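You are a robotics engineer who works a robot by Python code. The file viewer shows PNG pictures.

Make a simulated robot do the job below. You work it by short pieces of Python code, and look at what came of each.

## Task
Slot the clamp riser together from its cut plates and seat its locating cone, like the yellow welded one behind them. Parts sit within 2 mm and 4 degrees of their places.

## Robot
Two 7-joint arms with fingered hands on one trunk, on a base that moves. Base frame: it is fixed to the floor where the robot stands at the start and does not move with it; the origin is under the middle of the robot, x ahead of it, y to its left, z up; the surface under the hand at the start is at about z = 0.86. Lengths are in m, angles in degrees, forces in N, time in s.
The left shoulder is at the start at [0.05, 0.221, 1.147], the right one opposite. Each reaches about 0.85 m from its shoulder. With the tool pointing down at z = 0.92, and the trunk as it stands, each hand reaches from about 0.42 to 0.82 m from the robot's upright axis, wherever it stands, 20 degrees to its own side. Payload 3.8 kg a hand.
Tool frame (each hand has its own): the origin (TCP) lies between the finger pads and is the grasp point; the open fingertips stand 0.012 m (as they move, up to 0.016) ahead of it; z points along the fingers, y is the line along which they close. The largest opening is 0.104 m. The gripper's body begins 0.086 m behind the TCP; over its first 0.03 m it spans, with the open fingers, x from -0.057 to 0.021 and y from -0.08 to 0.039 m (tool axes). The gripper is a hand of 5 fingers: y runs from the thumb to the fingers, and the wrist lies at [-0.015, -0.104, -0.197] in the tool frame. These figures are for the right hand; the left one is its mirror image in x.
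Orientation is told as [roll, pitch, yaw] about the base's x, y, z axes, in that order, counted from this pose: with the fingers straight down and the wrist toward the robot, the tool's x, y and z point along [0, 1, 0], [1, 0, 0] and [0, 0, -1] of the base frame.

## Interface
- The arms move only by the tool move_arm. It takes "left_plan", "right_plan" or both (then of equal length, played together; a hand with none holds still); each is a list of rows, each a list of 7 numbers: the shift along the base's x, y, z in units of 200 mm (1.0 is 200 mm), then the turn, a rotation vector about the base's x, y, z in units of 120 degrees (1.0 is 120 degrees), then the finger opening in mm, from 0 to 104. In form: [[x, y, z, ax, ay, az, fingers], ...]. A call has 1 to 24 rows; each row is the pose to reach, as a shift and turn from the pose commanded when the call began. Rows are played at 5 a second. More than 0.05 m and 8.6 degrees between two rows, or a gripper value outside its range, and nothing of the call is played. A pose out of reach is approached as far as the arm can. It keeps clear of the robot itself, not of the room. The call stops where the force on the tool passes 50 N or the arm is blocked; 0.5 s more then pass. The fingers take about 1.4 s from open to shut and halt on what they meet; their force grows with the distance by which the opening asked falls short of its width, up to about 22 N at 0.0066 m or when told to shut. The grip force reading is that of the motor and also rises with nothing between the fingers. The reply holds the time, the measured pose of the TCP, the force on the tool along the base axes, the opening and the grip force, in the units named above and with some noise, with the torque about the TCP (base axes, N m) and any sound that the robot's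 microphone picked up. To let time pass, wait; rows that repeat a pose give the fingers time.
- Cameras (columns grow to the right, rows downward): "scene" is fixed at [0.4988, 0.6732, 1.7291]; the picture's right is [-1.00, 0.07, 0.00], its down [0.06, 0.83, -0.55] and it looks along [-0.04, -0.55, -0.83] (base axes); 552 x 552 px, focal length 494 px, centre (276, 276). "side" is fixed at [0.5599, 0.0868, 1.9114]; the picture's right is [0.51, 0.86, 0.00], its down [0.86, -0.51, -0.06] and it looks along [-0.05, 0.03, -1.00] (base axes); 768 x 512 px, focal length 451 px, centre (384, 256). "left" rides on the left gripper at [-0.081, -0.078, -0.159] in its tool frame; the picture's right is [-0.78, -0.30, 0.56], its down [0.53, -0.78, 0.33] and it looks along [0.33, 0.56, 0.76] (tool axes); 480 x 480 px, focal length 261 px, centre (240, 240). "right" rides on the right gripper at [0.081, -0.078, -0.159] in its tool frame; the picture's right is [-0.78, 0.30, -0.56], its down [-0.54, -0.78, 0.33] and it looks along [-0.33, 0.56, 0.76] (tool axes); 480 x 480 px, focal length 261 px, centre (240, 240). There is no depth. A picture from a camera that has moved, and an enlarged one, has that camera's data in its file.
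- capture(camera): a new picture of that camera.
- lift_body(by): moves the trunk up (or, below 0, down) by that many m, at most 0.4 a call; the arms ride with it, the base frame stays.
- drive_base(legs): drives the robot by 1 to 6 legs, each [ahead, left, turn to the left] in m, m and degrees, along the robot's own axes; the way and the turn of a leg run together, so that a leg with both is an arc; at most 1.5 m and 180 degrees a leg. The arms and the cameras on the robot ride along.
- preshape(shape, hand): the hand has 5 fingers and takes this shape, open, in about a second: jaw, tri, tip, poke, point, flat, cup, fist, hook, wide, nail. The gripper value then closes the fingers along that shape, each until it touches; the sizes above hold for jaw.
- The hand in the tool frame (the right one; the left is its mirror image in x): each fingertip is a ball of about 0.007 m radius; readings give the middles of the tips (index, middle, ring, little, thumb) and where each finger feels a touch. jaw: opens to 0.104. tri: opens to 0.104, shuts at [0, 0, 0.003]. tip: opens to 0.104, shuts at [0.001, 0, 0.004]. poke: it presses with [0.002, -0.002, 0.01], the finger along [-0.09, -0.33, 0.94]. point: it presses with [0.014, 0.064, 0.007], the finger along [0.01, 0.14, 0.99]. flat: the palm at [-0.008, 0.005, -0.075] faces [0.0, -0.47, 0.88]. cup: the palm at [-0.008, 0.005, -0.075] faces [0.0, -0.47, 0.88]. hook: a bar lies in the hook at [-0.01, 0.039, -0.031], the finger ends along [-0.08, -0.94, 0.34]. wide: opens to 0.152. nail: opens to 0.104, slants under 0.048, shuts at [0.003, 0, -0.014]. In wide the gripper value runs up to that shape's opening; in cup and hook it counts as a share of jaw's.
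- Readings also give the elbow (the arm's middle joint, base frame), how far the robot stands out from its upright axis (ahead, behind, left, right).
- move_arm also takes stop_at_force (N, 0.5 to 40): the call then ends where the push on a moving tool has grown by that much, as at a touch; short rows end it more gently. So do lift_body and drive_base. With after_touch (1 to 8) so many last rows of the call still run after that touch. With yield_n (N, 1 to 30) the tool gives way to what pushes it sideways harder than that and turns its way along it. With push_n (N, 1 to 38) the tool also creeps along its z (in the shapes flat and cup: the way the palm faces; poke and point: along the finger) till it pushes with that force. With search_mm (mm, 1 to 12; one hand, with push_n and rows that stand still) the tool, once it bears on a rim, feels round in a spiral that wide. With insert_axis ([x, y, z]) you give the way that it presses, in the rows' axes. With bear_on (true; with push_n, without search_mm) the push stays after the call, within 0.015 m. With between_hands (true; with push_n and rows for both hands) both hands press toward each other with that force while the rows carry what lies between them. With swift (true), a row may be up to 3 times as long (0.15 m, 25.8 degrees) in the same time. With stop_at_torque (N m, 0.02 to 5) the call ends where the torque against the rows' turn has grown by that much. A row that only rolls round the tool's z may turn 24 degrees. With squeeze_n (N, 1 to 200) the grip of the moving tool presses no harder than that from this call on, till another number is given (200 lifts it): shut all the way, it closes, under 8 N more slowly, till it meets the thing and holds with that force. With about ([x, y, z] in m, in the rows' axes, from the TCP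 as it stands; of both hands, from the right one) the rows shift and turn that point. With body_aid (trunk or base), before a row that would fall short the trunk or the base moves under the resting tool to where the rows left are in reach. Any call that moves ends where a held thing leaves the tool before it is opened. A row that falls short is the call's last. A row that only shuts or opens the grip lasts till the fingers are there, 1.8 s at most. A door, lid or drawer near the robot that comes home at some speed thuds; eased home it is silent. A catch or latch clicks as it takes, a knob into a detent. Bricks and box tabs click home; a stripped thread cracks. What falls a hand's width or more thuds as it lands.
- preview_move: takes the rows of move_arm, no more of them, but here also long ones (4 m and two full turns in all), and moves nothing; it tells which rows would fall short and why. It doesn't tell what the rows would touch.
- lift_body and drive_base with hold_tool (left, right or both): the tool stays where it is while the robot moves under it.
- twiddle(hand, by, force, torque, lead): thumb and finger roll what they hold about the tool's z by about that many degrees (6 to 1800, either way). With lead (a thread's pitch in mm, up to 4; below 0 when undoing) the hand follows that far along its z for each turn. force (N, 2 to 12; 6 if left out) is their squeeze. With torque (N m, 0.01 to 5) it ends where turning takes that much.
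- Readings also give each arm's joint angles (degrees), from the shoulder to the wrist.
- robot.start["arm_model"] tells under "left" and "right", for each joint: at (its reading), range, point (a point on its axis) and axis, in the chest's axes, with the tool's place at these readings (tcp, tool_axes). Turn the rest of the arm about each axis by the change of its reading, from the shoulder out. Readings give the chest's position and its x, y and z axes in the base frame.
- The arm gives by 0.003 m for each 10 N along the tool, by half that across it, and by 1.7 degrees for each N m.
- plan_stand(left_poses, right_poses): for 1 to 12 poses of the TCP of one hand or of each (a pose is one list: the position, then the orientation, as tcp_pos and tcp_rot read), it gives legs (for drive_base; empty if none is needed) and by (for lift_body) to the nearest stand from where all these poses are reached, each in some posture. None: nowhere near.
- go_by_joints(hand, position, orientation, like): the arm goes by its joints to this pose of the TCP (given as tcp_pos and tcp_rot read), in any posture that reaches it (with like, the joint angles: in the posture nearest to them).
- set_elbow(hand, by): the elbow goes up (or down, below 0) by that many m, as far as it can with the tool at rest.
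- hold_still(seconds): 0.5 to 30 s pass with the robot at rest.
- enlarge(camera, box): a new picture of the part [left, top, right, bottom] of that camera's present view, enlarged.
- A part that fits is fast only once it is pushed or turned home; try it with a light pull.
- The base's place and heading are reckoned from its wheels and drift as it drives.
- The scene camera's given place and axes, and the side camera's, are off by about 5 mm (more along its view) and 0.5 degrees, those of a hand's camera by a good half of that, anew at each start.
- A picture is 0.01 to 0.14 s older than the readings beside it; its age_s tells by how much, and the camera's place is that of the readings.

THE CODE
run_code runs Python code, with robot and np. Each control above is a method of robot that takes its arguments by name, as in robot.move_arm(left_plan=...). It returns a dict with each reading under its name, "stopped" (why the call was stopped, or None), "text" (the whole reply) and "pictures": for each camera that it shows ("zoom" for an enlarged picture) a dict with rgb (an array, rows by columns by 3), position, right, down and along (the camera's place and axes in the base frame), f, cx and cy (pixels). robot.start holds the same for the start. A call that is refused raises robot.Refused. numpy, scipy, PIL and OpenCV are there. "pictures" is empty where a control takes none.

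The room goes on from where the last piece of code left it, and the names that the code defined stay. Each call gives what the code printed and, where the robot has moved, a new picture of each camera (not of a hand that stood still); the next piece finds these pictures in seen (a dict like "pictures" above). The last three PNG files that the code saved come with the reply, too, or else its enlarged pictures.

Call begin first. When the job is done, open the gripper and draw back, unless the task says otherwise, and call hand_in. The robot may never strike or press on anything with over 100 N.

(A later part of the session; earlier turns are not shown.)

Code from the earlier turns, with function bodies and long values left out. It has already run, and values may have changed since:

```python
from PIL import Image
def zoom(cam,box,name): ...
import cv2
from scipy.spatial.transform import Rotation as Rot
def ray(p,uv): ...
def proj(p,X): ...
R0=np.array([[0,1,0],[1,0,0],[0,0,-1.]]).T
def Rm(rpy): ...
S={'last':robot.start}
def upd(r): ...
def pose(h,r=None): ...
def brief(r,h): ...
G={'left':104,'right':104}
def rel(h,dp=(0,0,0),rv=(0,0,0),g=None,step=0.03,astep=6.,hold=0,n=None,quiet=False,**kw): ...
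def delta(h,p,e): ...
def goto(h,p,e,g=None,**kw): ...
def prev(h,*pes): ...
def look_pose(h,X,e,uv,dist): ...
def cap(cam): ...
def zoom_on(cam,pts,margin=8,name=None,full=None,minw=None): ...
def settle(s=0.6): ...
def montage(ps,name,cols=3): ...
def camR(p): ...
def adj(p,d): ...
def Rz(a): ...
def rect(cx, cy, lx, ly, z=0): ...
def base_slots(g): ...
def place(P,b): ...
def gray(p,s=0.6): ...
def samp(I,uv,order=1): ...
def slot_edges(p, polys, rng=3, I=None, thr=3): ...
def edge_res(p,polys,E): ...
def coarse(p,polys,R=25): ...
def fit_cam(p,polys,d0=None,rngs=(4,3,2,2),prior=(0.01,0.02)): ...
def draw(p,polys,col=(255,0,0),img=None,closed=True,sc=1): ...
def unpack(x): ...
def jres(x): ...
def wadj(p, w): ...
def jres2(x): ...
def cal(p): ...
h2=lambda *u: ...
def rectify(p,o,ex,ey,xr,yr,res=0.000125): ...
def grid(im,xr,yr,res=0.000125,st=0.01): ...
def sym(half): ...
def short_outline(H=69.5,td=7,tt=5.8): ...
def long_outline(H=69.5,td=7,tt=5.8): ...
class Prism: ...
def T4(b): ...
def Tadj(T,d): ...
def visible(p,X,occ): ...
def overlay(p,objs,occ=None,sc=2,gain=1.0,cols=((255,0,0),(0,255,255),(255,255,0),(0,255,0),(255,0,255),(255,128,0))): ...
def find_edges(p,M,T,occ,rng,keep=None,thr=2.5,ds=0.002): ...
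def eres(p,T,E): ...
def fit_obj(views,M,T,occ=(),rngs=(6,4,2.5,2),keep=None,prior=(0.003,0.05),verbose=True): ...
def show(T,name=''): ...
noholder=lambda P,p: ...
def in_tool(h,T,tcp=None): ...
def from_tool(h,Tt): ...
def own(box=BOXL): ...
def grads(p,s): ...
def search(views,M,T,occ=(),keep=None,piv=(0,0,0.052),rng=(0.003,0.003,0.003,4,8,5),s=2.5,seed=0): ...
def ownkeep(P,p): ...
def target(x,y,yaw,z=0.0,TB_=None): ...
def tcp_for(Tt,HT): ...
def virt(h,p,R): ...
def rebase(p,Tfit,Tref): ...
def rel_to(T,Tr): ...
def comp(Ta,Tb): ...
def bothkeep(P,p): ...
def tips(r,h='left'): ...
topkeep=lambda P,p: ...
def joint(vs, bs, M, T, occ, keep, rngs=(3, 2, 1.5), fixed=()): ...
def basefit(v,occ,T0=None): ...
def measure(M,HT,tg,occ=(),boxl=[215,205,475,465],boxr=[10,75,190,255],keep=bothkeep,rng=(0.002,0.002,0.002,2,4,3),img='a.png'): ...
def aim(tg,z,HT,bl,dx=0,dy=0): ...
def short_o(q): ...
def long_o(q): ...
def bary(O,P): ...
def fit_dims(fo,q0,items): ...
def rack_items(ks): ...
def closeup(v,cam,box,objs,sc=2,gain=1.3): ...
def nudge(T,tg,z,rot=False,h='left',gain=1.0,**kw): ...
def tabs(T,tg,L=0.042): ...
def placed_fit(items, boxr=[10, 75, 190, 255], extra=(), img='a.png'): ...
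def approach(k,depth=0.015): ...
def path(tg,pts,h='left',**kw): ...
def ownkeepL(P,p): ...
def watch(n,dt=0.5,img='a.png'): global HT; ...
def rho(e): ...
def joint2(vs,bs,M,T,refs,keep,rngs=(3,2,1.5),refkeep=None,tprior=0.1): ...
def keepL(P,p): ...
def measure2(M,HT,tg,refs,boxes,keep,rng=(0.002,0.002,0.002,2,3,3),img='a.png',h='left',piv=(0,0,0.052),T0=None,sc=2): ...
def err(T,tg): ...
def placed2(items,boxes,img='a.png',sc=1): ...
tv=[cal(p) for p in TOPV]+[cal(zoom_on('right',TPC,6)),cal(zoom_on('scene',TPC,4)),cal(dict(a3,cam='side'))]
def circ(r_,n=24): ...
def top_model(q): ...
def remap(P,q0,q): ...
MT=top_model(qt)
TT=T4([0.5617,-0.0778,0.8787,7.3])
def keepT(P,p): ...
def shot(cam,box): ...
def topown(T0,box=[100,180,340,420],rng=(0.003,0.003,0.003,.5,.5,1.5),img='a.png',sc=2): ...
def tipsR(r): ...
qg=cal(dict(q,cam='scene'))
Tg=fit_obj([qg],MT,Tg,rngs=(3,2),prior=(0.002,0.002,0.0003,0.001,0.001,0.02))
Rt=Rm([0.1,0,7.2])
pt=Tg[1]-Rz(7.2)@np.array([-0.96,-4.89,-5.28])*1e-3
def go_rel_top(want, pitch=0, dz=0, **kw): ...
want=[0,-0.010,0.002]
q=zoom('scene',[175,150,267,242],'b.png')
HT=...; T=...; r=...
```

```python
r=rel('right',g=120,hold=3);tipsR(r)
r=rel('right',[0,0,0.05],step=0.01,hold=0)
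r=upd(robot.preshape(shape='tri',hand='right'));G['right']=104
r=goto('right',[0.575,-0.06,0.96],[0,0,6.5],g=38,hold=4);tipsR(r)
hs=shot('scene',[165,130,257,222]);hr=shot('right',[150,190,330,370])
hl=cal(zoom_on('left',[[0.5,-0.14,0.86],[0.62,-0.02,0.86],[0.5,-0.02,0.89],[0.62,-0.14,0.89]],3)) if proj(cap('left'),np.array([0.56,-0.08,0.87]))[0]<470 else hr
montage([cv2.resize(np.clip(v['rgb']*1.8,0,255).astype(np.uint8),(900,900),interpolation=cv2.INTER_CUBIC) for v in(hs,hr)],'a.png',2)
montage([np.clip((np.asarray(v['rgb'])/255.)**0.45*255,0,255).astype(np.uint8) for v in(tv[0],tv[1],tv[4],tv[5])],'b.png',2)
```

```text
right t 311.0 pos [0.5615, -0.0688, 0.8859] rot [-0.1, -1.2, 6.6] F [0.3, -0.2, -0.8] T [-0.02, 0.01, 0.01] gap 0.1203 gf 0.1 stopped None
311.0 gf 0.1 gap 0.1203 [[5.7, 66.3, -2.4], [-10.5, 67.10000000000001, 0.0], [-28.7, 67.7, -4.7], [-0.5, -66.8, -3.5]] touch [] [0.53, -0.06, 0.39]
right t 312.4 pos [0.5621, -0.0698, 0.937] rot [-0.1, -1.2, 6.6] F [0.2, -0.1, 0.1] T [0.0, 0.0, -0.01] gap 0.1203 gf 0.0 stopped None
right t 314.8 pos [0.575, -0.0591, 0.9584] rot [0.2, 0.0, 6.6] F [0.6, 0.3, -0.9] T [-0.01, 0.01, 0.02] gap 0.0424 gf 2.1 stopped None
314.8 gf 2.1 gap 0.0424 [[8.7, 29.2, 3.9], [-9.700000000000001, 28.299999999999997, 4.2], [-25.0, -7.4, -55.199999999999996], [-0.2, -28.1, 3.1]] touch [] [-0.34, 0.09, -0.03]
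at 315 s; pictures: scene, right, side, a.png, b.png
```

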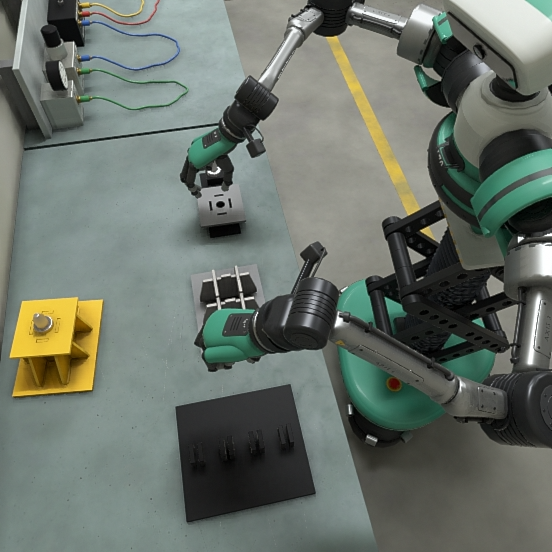

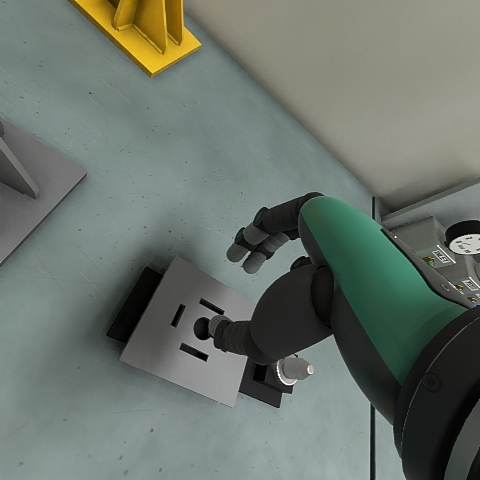

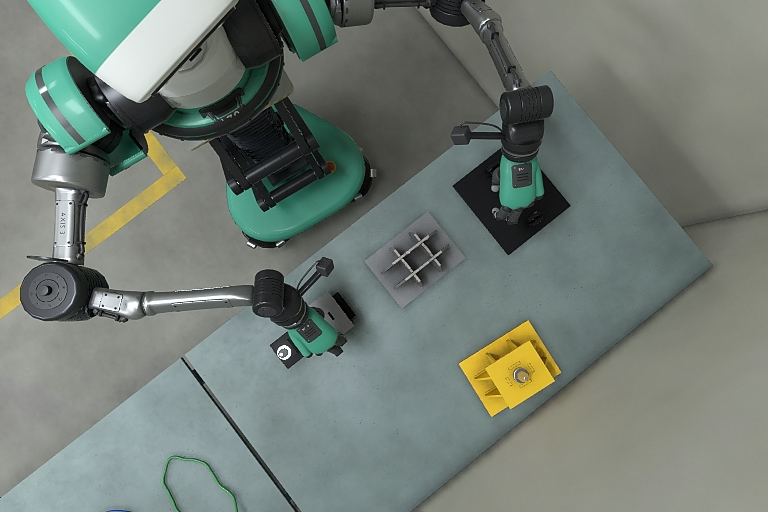

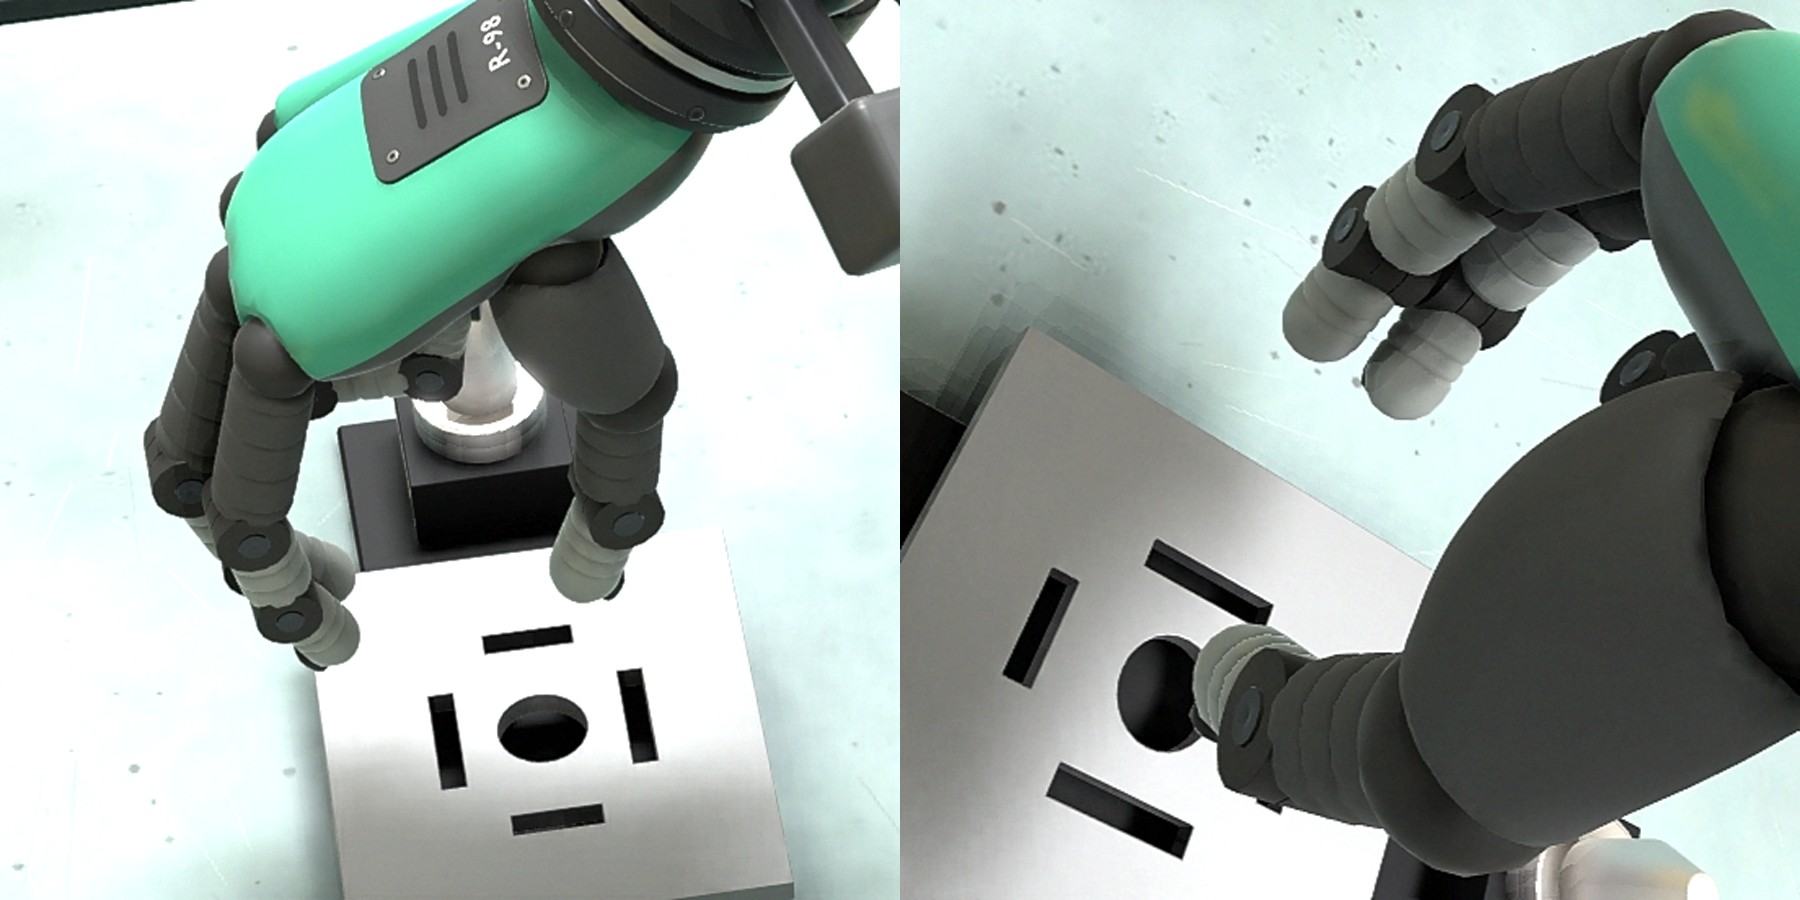

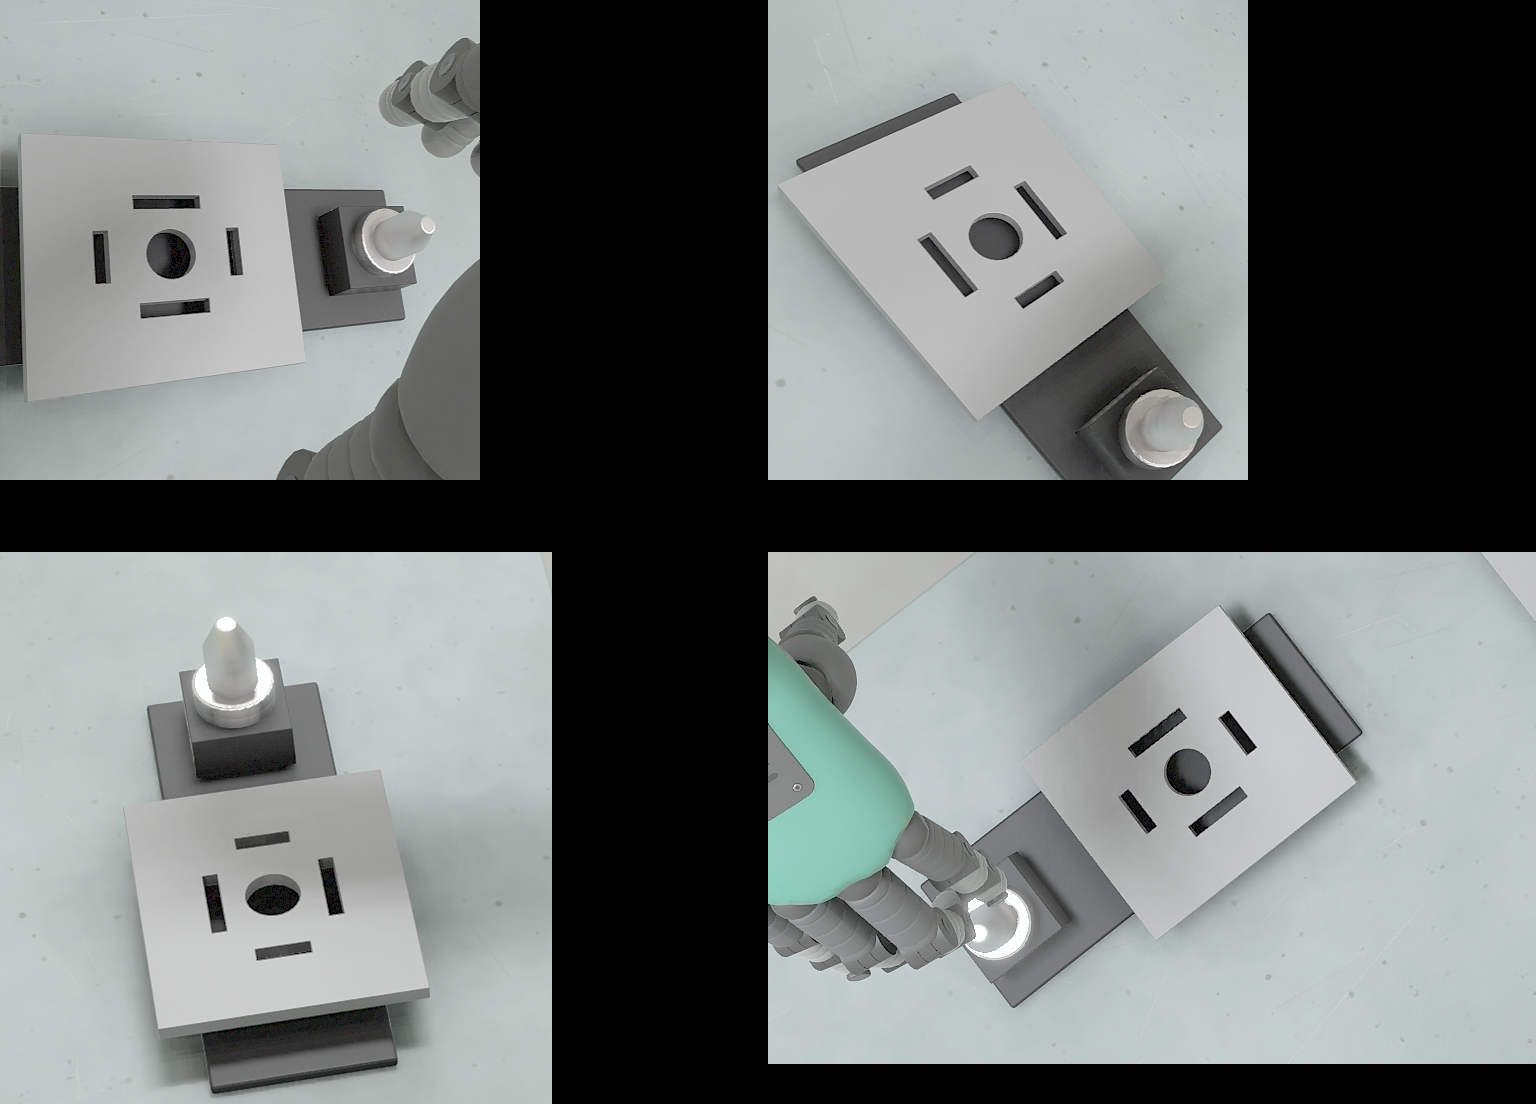

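```python
r=goto('right',[0.588,-0.078,0.925],[0,-8,6.5],g=47,step=0.01,hold=4);tipsR(r)
r=settle(0.6);tipsR(r)
def keepT(P,p):
    if p['cam']=='right':return (P[:,1]>-0.02)&~((abs(P[:,0])<0.03)&(P[:,1]<0.015))
    return np.ones(len(P),bool)
BXT=[110,190,350,430]
def holeview(T0,img='a.png',rng=(0.004,0.004,0.003,1,1,2)):
    global T,HT
    v=shot('right',BXT)
    T=search([v],MT,T0,keep=keepT,rng=rng,piv=(0,0,0));T=fit_obj([v],MT,T,keep=keepT,rngs=(3,2));show(T,'top')
    HT=in_tool('right',T,v['tcp']);show((R0@HT[0],R0@HT[1]),'rel tool')
    f=np.array(S['last']['right_fingertips']);fp=(f-HT[1])@HT[0]
    print('tips in plate frame: I',(fp[0]*1000).round(1),'M',(fp[1]*1000).round(1),'T',(fp[4]*1000).round(1))
    if img:
        im=overlay(v,[(MT,T)],sc=2)
        for k in(0,1,4):
            X=v['tcp'][0]+v['tcp'][1]@f[k];d=X-v['position'];d/=np.linalg.norm(d);a=np.cross(d,[0,0,1]);a/=np.linalg.norm(a);b=np.cross(d,a)
            U=proj(v,X+0.007*(circ(1,60)@np.array([a,b])))*2
            for u in U.astype(int):
                if 0<=u[0]<im.shape[1] and 0<=u[1]<im.shape[0]:im[u[1],u[0]]=(0,255,0)
        Image.fromarray(im).save(img)
    return fp
fp=holeview(T)
```

```text
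right t 316.7 pos [0.5875, -0.0778, 0.925] rot [0.0, -7.6, 6.6] F [-0.3, -0.4, 0.0] T [0.0, 0.0, 0.01] gap 0.0459 gf 0.0 stopped None
316.7 gf 0.0 gap 0.0459 [[9.5, 30.700000000000003, 4.6], [-8.4, 30.200000000000003, 2.9], [-25.0, -7.4, -55.199999999999996], [0.0, -31.5, 3.4]] touch [] [0.38, -0.25, -0.36]
317.3 gf 0.0 gap 0.0459 [[9.5, 30.700000000000003, 4.6], [-8.4, 30.200000000000003, 2.9], [-25.0, -7.4, -55.199999999999996], [0.0, -31.5, 3.4]] touch [] [-0.23, -0.04, -0.16]
  fit [(189, 0.16)]
top [561.49 -78.53 879.05] [-0.32 -0.11  6.23]
rel tool [-30.7    0.88 -41.4 ] [-0.43  7.49 -0.4 ]
tips in plate frame: I [56.   8.7 44.6] M [55.4 -9.2 46.1] T [-5.7 -1.2 37.6]
at 317 s; pictures: scene, right, side, a.png
```

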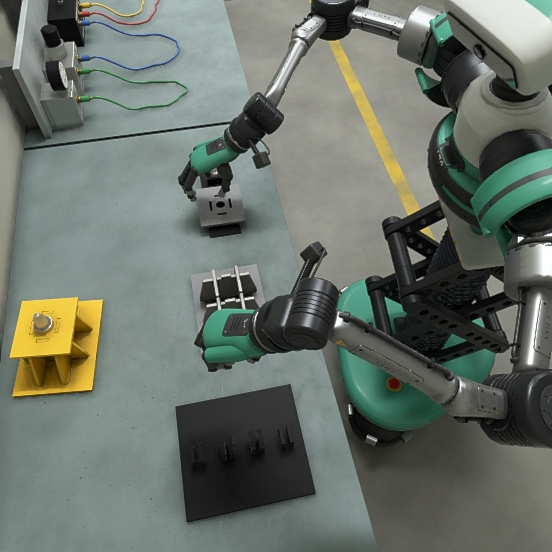

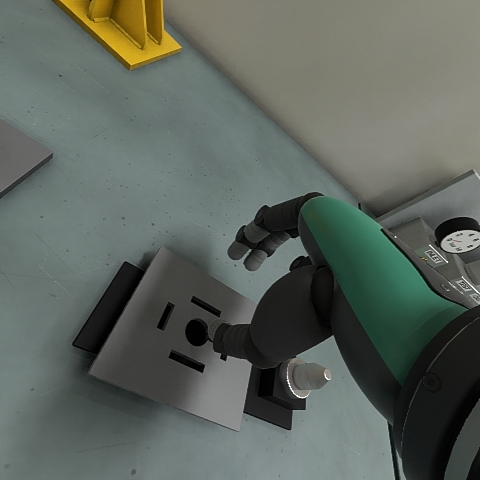

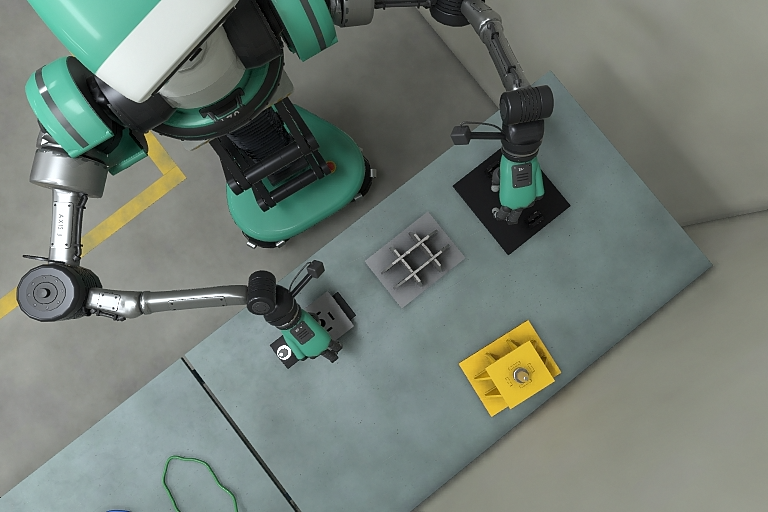

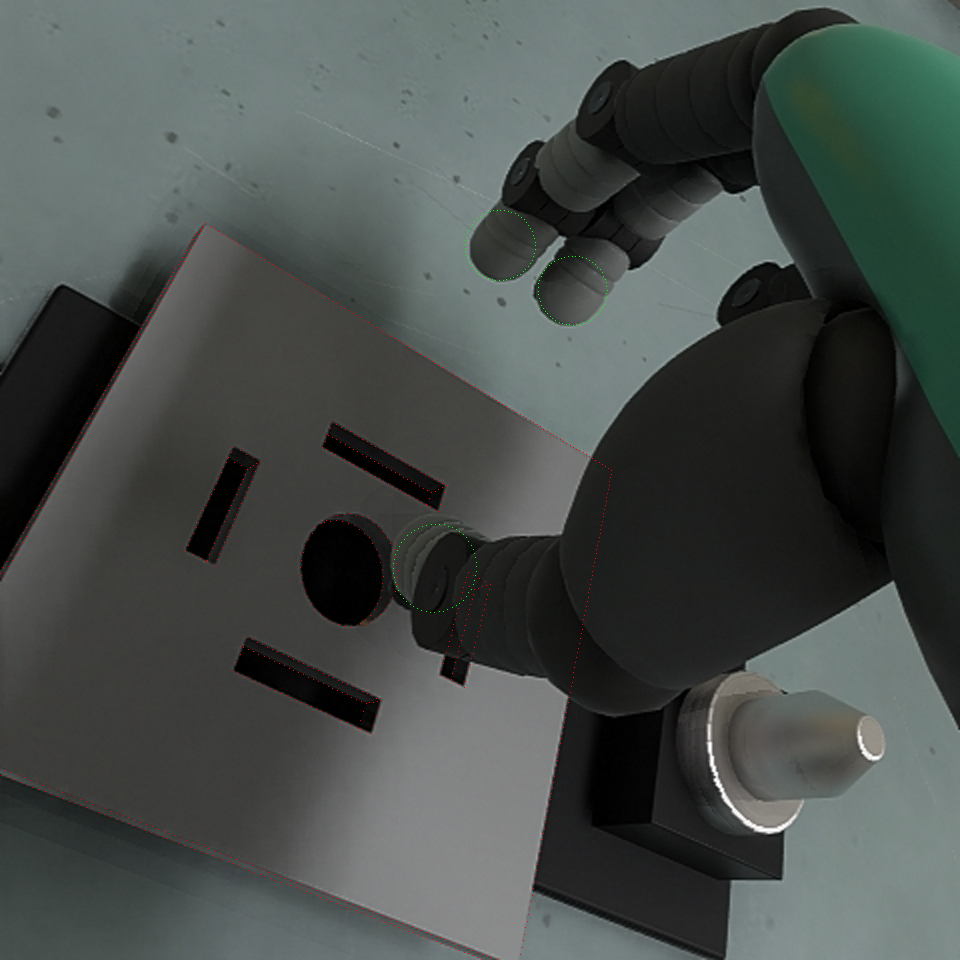

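```python
def thumb_to(w,fp,**kw):
    d=T[0]@(np.array(w)*1e-3-fp[4]);kw.setdefault('hold',2);kw.setdefault('stop_at_force',3)
    r=rel('right',d,quiet=True,**kw);tipsR(r);print(r['stopped']);return r
r=thumb_to([-1.5,0,16],fp,n=5);fp=holeview(T,None)
r=thumb_to([-0.3,0,8],fp,n=4);fp=holeview(T)
q=zoom('scene',[175,150,267,242],'b.png')
```

```text
318.9 gf 0.2 gap 0.0459 [[9.5, 30.700000000000003, 4.6], [-8.4, 30.200000000000003, 2.9], [-25.0, -7.4, -55.199999999999996], [0.0, -31.5, 3.4]] touch [] [-0.06, -0.17, 0.46]
None
  fit [(211, 0.13)]
top [561.61 -80.54 877.44] [ 0.12 -0.09  6.25]
rel tool [-31.81   0.4  -21.01] [-0.01  7.49 -0.33]
tips in plate frame: I [59.8  9.5 24.4] M [59.2 -8.5 26. ] T [-2.  -0.4 17.5]
320.3 gf 0.1 gap 0.0459 [[9.5, 30.700000000000003, 4.6], [-8.4, 30.200000000000003, 2.9], [-25.0, -7.4, -55.199999999999996], [0.0, -31.5, 3.4]] touch [] [-0.16, 0.22, 0.24]
None
  fit [(216, 0.16)]
top [562.38 -79.49 878.82] [ 0.26 -0.1   6.39]
rel tool [-32.19  -0.76 -10.61] [ 0.17  7.54 -0.34]
tips in plate frame: I [61.5 10.7 14.2] M [60.9 -7.2 15.9] T [-0.3  0.8  7.2]
at 320 s; pictures: scene, right, side, a.png, b.png
```

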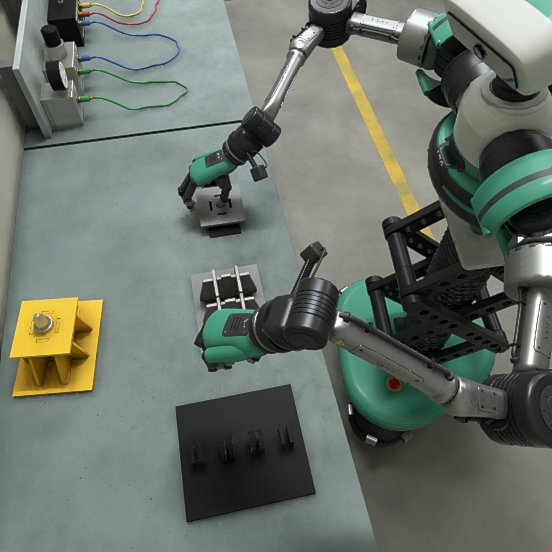

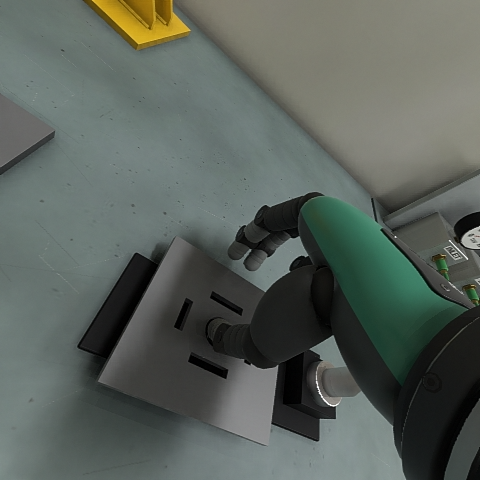

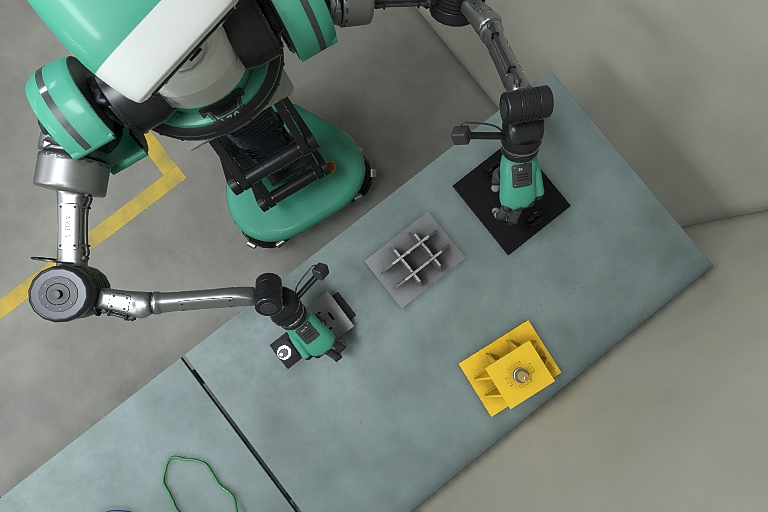

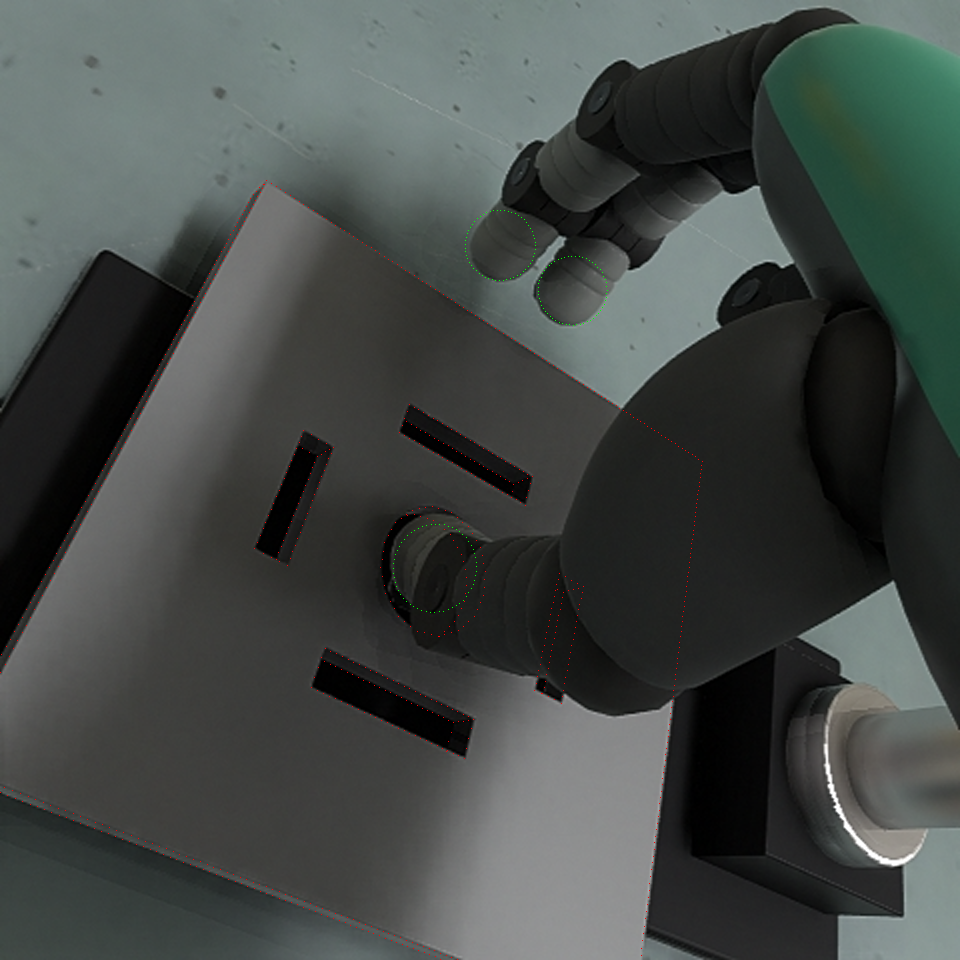

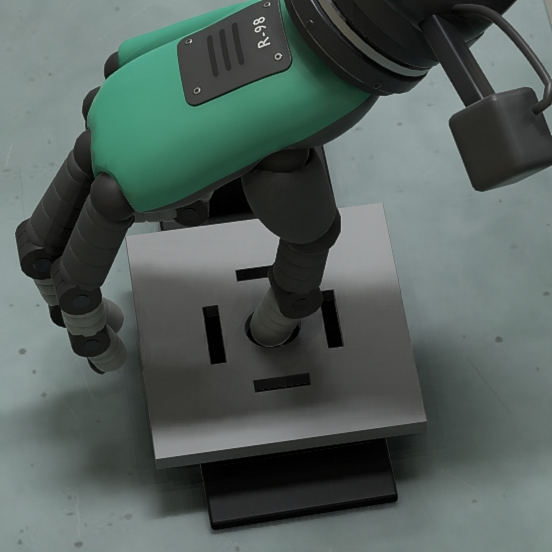

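```python
r=thumb_to([1.8,0,1],fp,n=4);fp=holeview(T,None)
r=thumb_to([3.8,0,-4.3],fp,n=4);fp=holeview(T)
q=zoom('scene',[175,150,267,242],'b.png');print(S['last'].get('right_touch'))
```

```text
321.7 gf 0.1 gap 0.046 [[9.5, 30.700000000000003, 4.6], [-8.4, 30.200000000000003, 2.9], [-25.0, -7.4, -55.199999999999996], [0.0, -31.5, 3.4]] touch [] [0.85, -0.1, -0.33]
None
  fit [(209, 0.15)]
top [561.19 -79.47 878.28] [ 0.23 -0.1   6.4 ]
rel tool [-33.35   0.48  -3.95] [ 0.18  7.5  -0.3 ]
tips in plate frame: I [63.5  9.4  7.7] M [62.9 -8.5  9.4] T [ 1.8 -0.5  0.8]
323.4 gf 0.0 gap 0.0468 [[9.5, 30.700000000000003, 4.6], [-8.4, 30.200000000000003, 2.9], [-25.0, -7.4, -55.199999999999996], [-0.4, -32.7, 3.3]] touch [] [-0.59, -0.1, -0.14]
None
  fit [(200, 0.17)]
top [562.04 -79.99 879.56] [ 0.27 -0.2   6.32]
rel tool [-35.06   0.77   0.88] [ 0.21  7.52 -0.3 ]
tips in plate frame: I [65.9  9.1  3.1] M [65.2 -8.8  4.8] T [ 2.9 -1.2 -3.8]
None
at 323 s; pictures: scene, right, side, a.png, b.png
```

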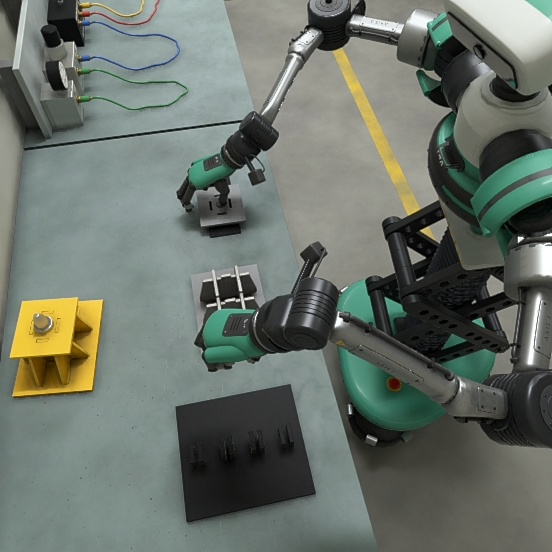

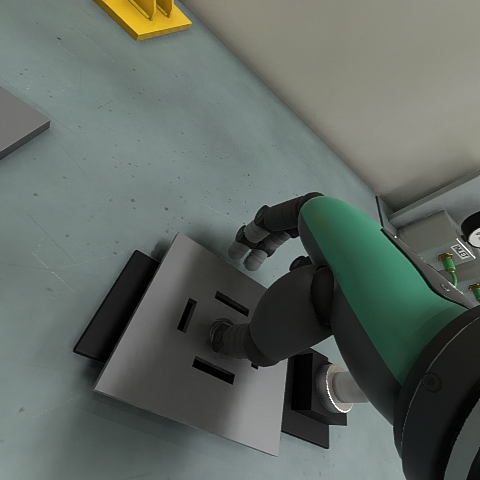

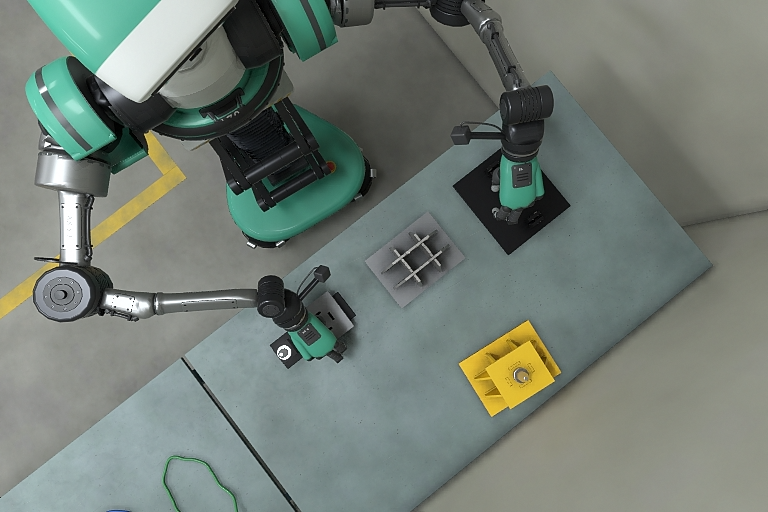

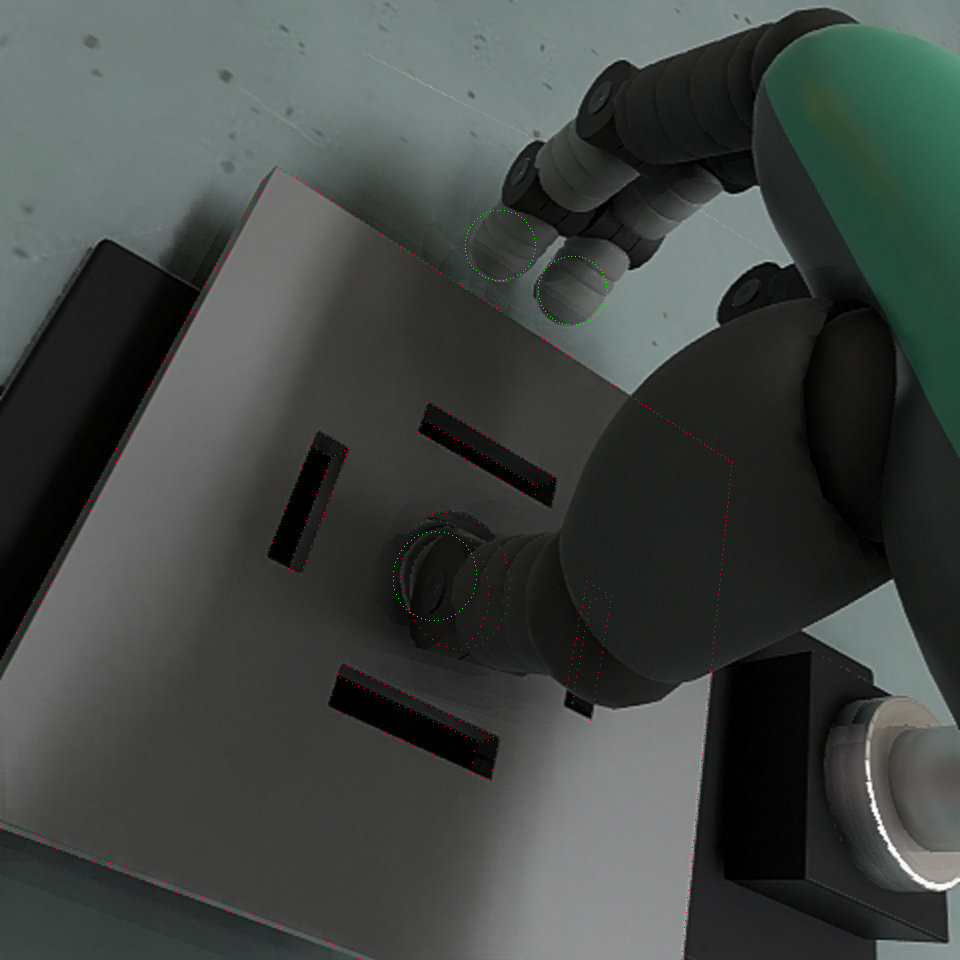

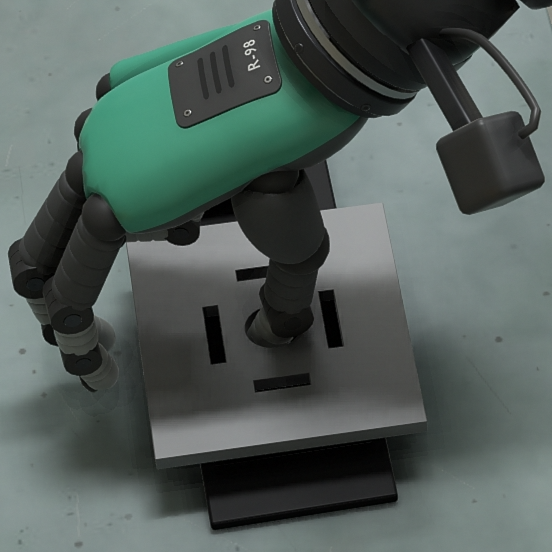

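```python
r=rel('right',T[0]@[-0.0032,0.0005,-0.001],g=41,n=2,hold=2);tipsR(r)
r=rel('right',g=26,hold=4,squeeze_n=13);tipsR(r);print(r.get('right_touch'))
r=settle(1.0);tipsR(r)
fp=holeview(T,rng=(0.004,0.003,0.003,3,3,3))
```

```text
right t 324.7 pos [0.5966, -0.0763, 0.8821] rot [0.0, -7.6, 6.6] F [2.3, 0.0, 0.6] T [-0.01, 0.06, -0.01] gap 0.0404 gf 0.1 stopped None
324.7 gf 0.1 gap 0.0404 [[9.0, 27.799999999999997, 4.1000000000000005], [-8.1, 27.5, 3.3], [-24.8, -6.6, -56.4], [0.4, -29.0, 2.9]] touch [None, None, None, None, -9.2] [1.06, -0.16, 0.19]
right t 327.1 pos [0.5955, -0.0768, 0.8811] rot [0.0, -7.8, 6.6] F [0.2, -0.8, -0.5] T [-0.02, -0.09, 0.0] gap 0.0323 gf 12.6 stopped None
327.1 gf 12.6 gap 0.0323 [[8.7, 23.099999999999998, 4.4], [-9.4, 22.4, 4.4], [-25.1, -6.2, -64.8], [0.2, -25.0, 3.0]] touch [2.7, 3.8, None, None, -2.4] [0.05, 0.11, 0.06]
[[0.009, 0.0182, 0.0027], [-0.009, 0.0184, 0.0038], None, None, [0.0002, -0.0207, -0.0024]]
328.1 gf 13.1 gap 0.0323 [[8.7, 23.099999999999998, 4.4], [-9.4, 22.4, 4.4], [-25.1, -4.8999999999999995, -64.5], [0.2, -25.0, 3.0]] touch [2.4, 3.9, None, None, -2.2] [0.13, 0.12, -1.07]
  fit [(213, 0.18)]
top [563.96 -79.55 878.85] [ 0.3  -0.03  5.82]
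rel tool [-31.54   0.72   2.2 ] [ 0.16  7.79 -0.86]
tips in plate frame: I [54.9  8.8  0.8] M [54.5 -9.3  0.8] T [ 7.2 -0.4 -4.3]
at 328 s; pictures: scene, right, side, a.png
```

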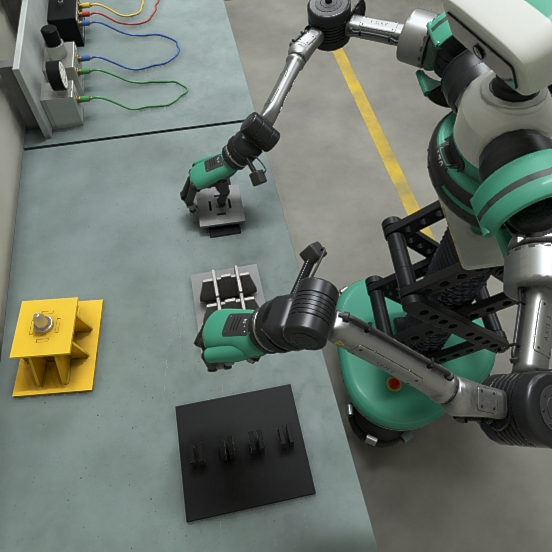

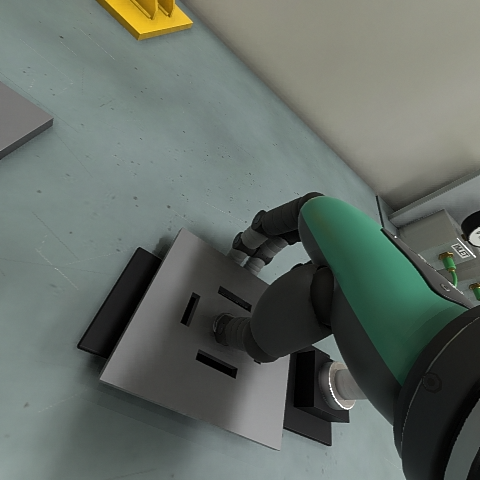

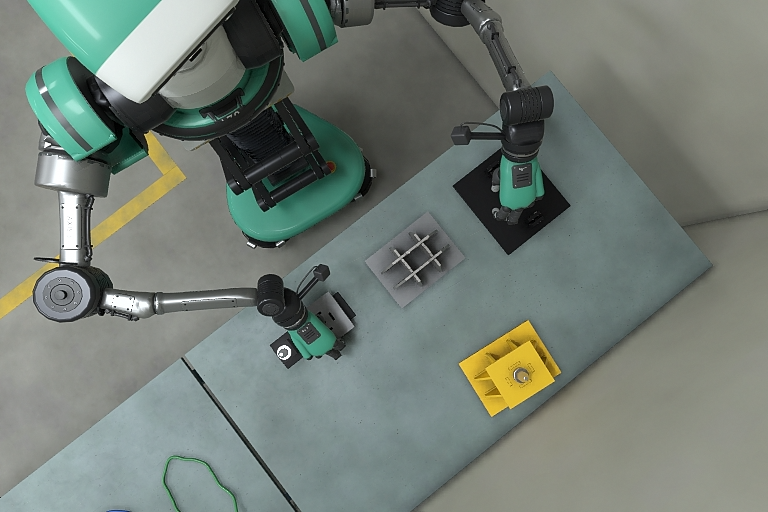

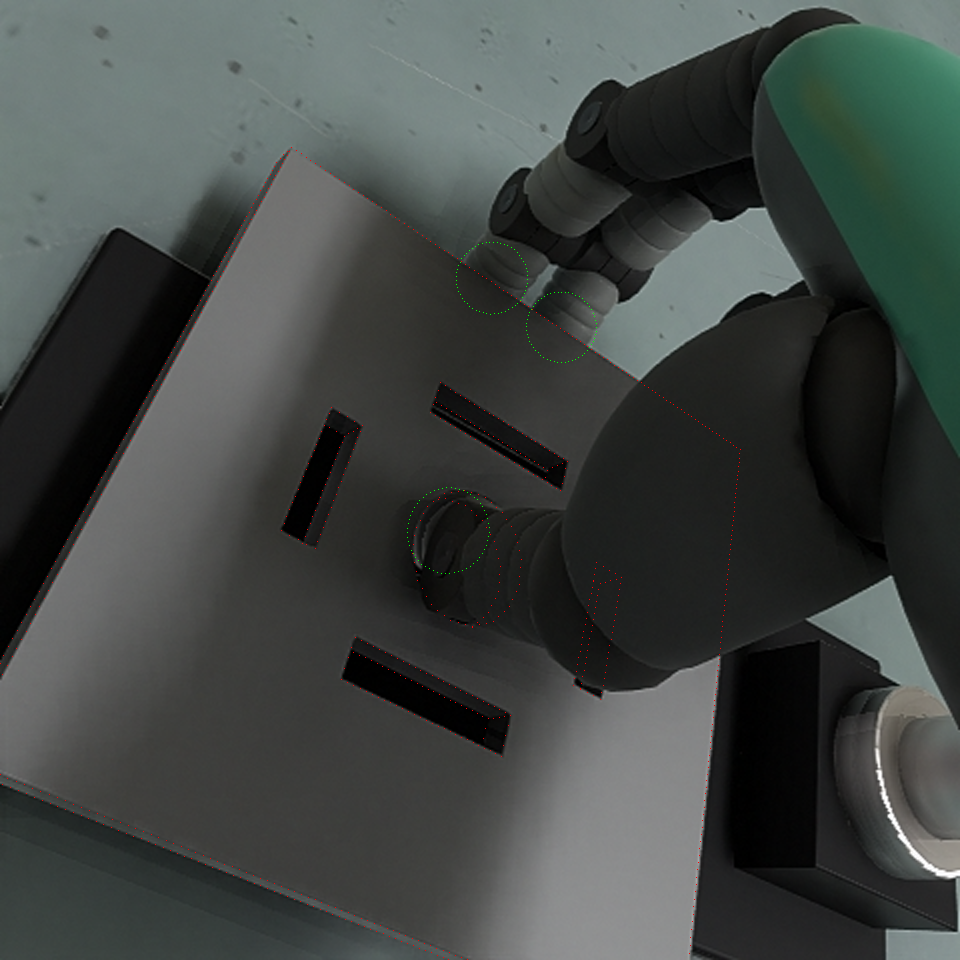

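```python
for i in range(5):
    r=rel('right',[0,0,0.0015],n=1,hold=2,quiet=True);tipsR(r)
    fp=holeview(from_tool('right',HT),rng=(0.003,0.003,0.003,4,5,3),img='a.png')
    if fp[4][2]>-0.001 or fp[0][2]<-0.004:break
```

```text
329.1 gf 12.8 gap 0.0323 [[8.7, 23.099999999999998, 4.4], [-9.4, 22.4, 4.4], [-25.1, -4.8999999999999995, -64.5], [0.2, -25.0, 3.0]] touch [3.3, 4.1, None, None, -1.1] [-0.17, 0.19, -1.88]
  fit [(188, 0.2)]
top [565.42 -80.64 882.27] [-8.65 -3.85  6.2 ]
rel tool [-31.01  -1.12   3.32] [-8.73  4.   -0.39]
tips in plate frame: I [54.4 10.7 -2.3] M [53.9 -7.2 -5.1] T [ 6.4  2.2 -5.6]
329.8 gf 12.9 gap 0.0319 [[8.7, 23.099999999999998, 4.4], [-9.4, 22.4, 4.4], [-25.1, -4.8999999999999995, -64.5], [0.2, -25.0, 3.0]] touch [3.1, 4.0, None, None, -1.0] [0.45, 0.22, -2.23]
  fit [(199, 0.54)]
top [562.97 -80.36 882.47] [-4.52 -6.31  6.33]
rel tool [-31.35  -1.18   1.8 ] [-4.58  1.59 -0.29]
tips in plate frame: I [54.6 10.5 -3.9] M [53.9 -7.5 -5.3] T [ 6.5  1.8 -4.5]
330.6 gf 13.3 gap 0.0319 [[8.7, 23.099999999999998, 4.4], [-9.4, 22.4, 4.4], [-25.1, -4.8999999999999995, -64.5], [0.2, -25.0, 3.0]] touch [3.0, 4.8, None, None, -1.2] [-0.15, -0.21, -4.45]
  fit [(147, 0.35)]
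top [565.21 -81.34 884.99] [-8.07 -7.04  7.47]
rel tool [-30.77  -1.62   4.01] [-8.06  0.82  0.83]
tips in plate frame: I [54.1 10.5 -6.2] M [53.2 -7.4 -8.8] T [ 5.9  2.7 -6.6]
at 331 s; pictures: scene, right, side, a.png
```

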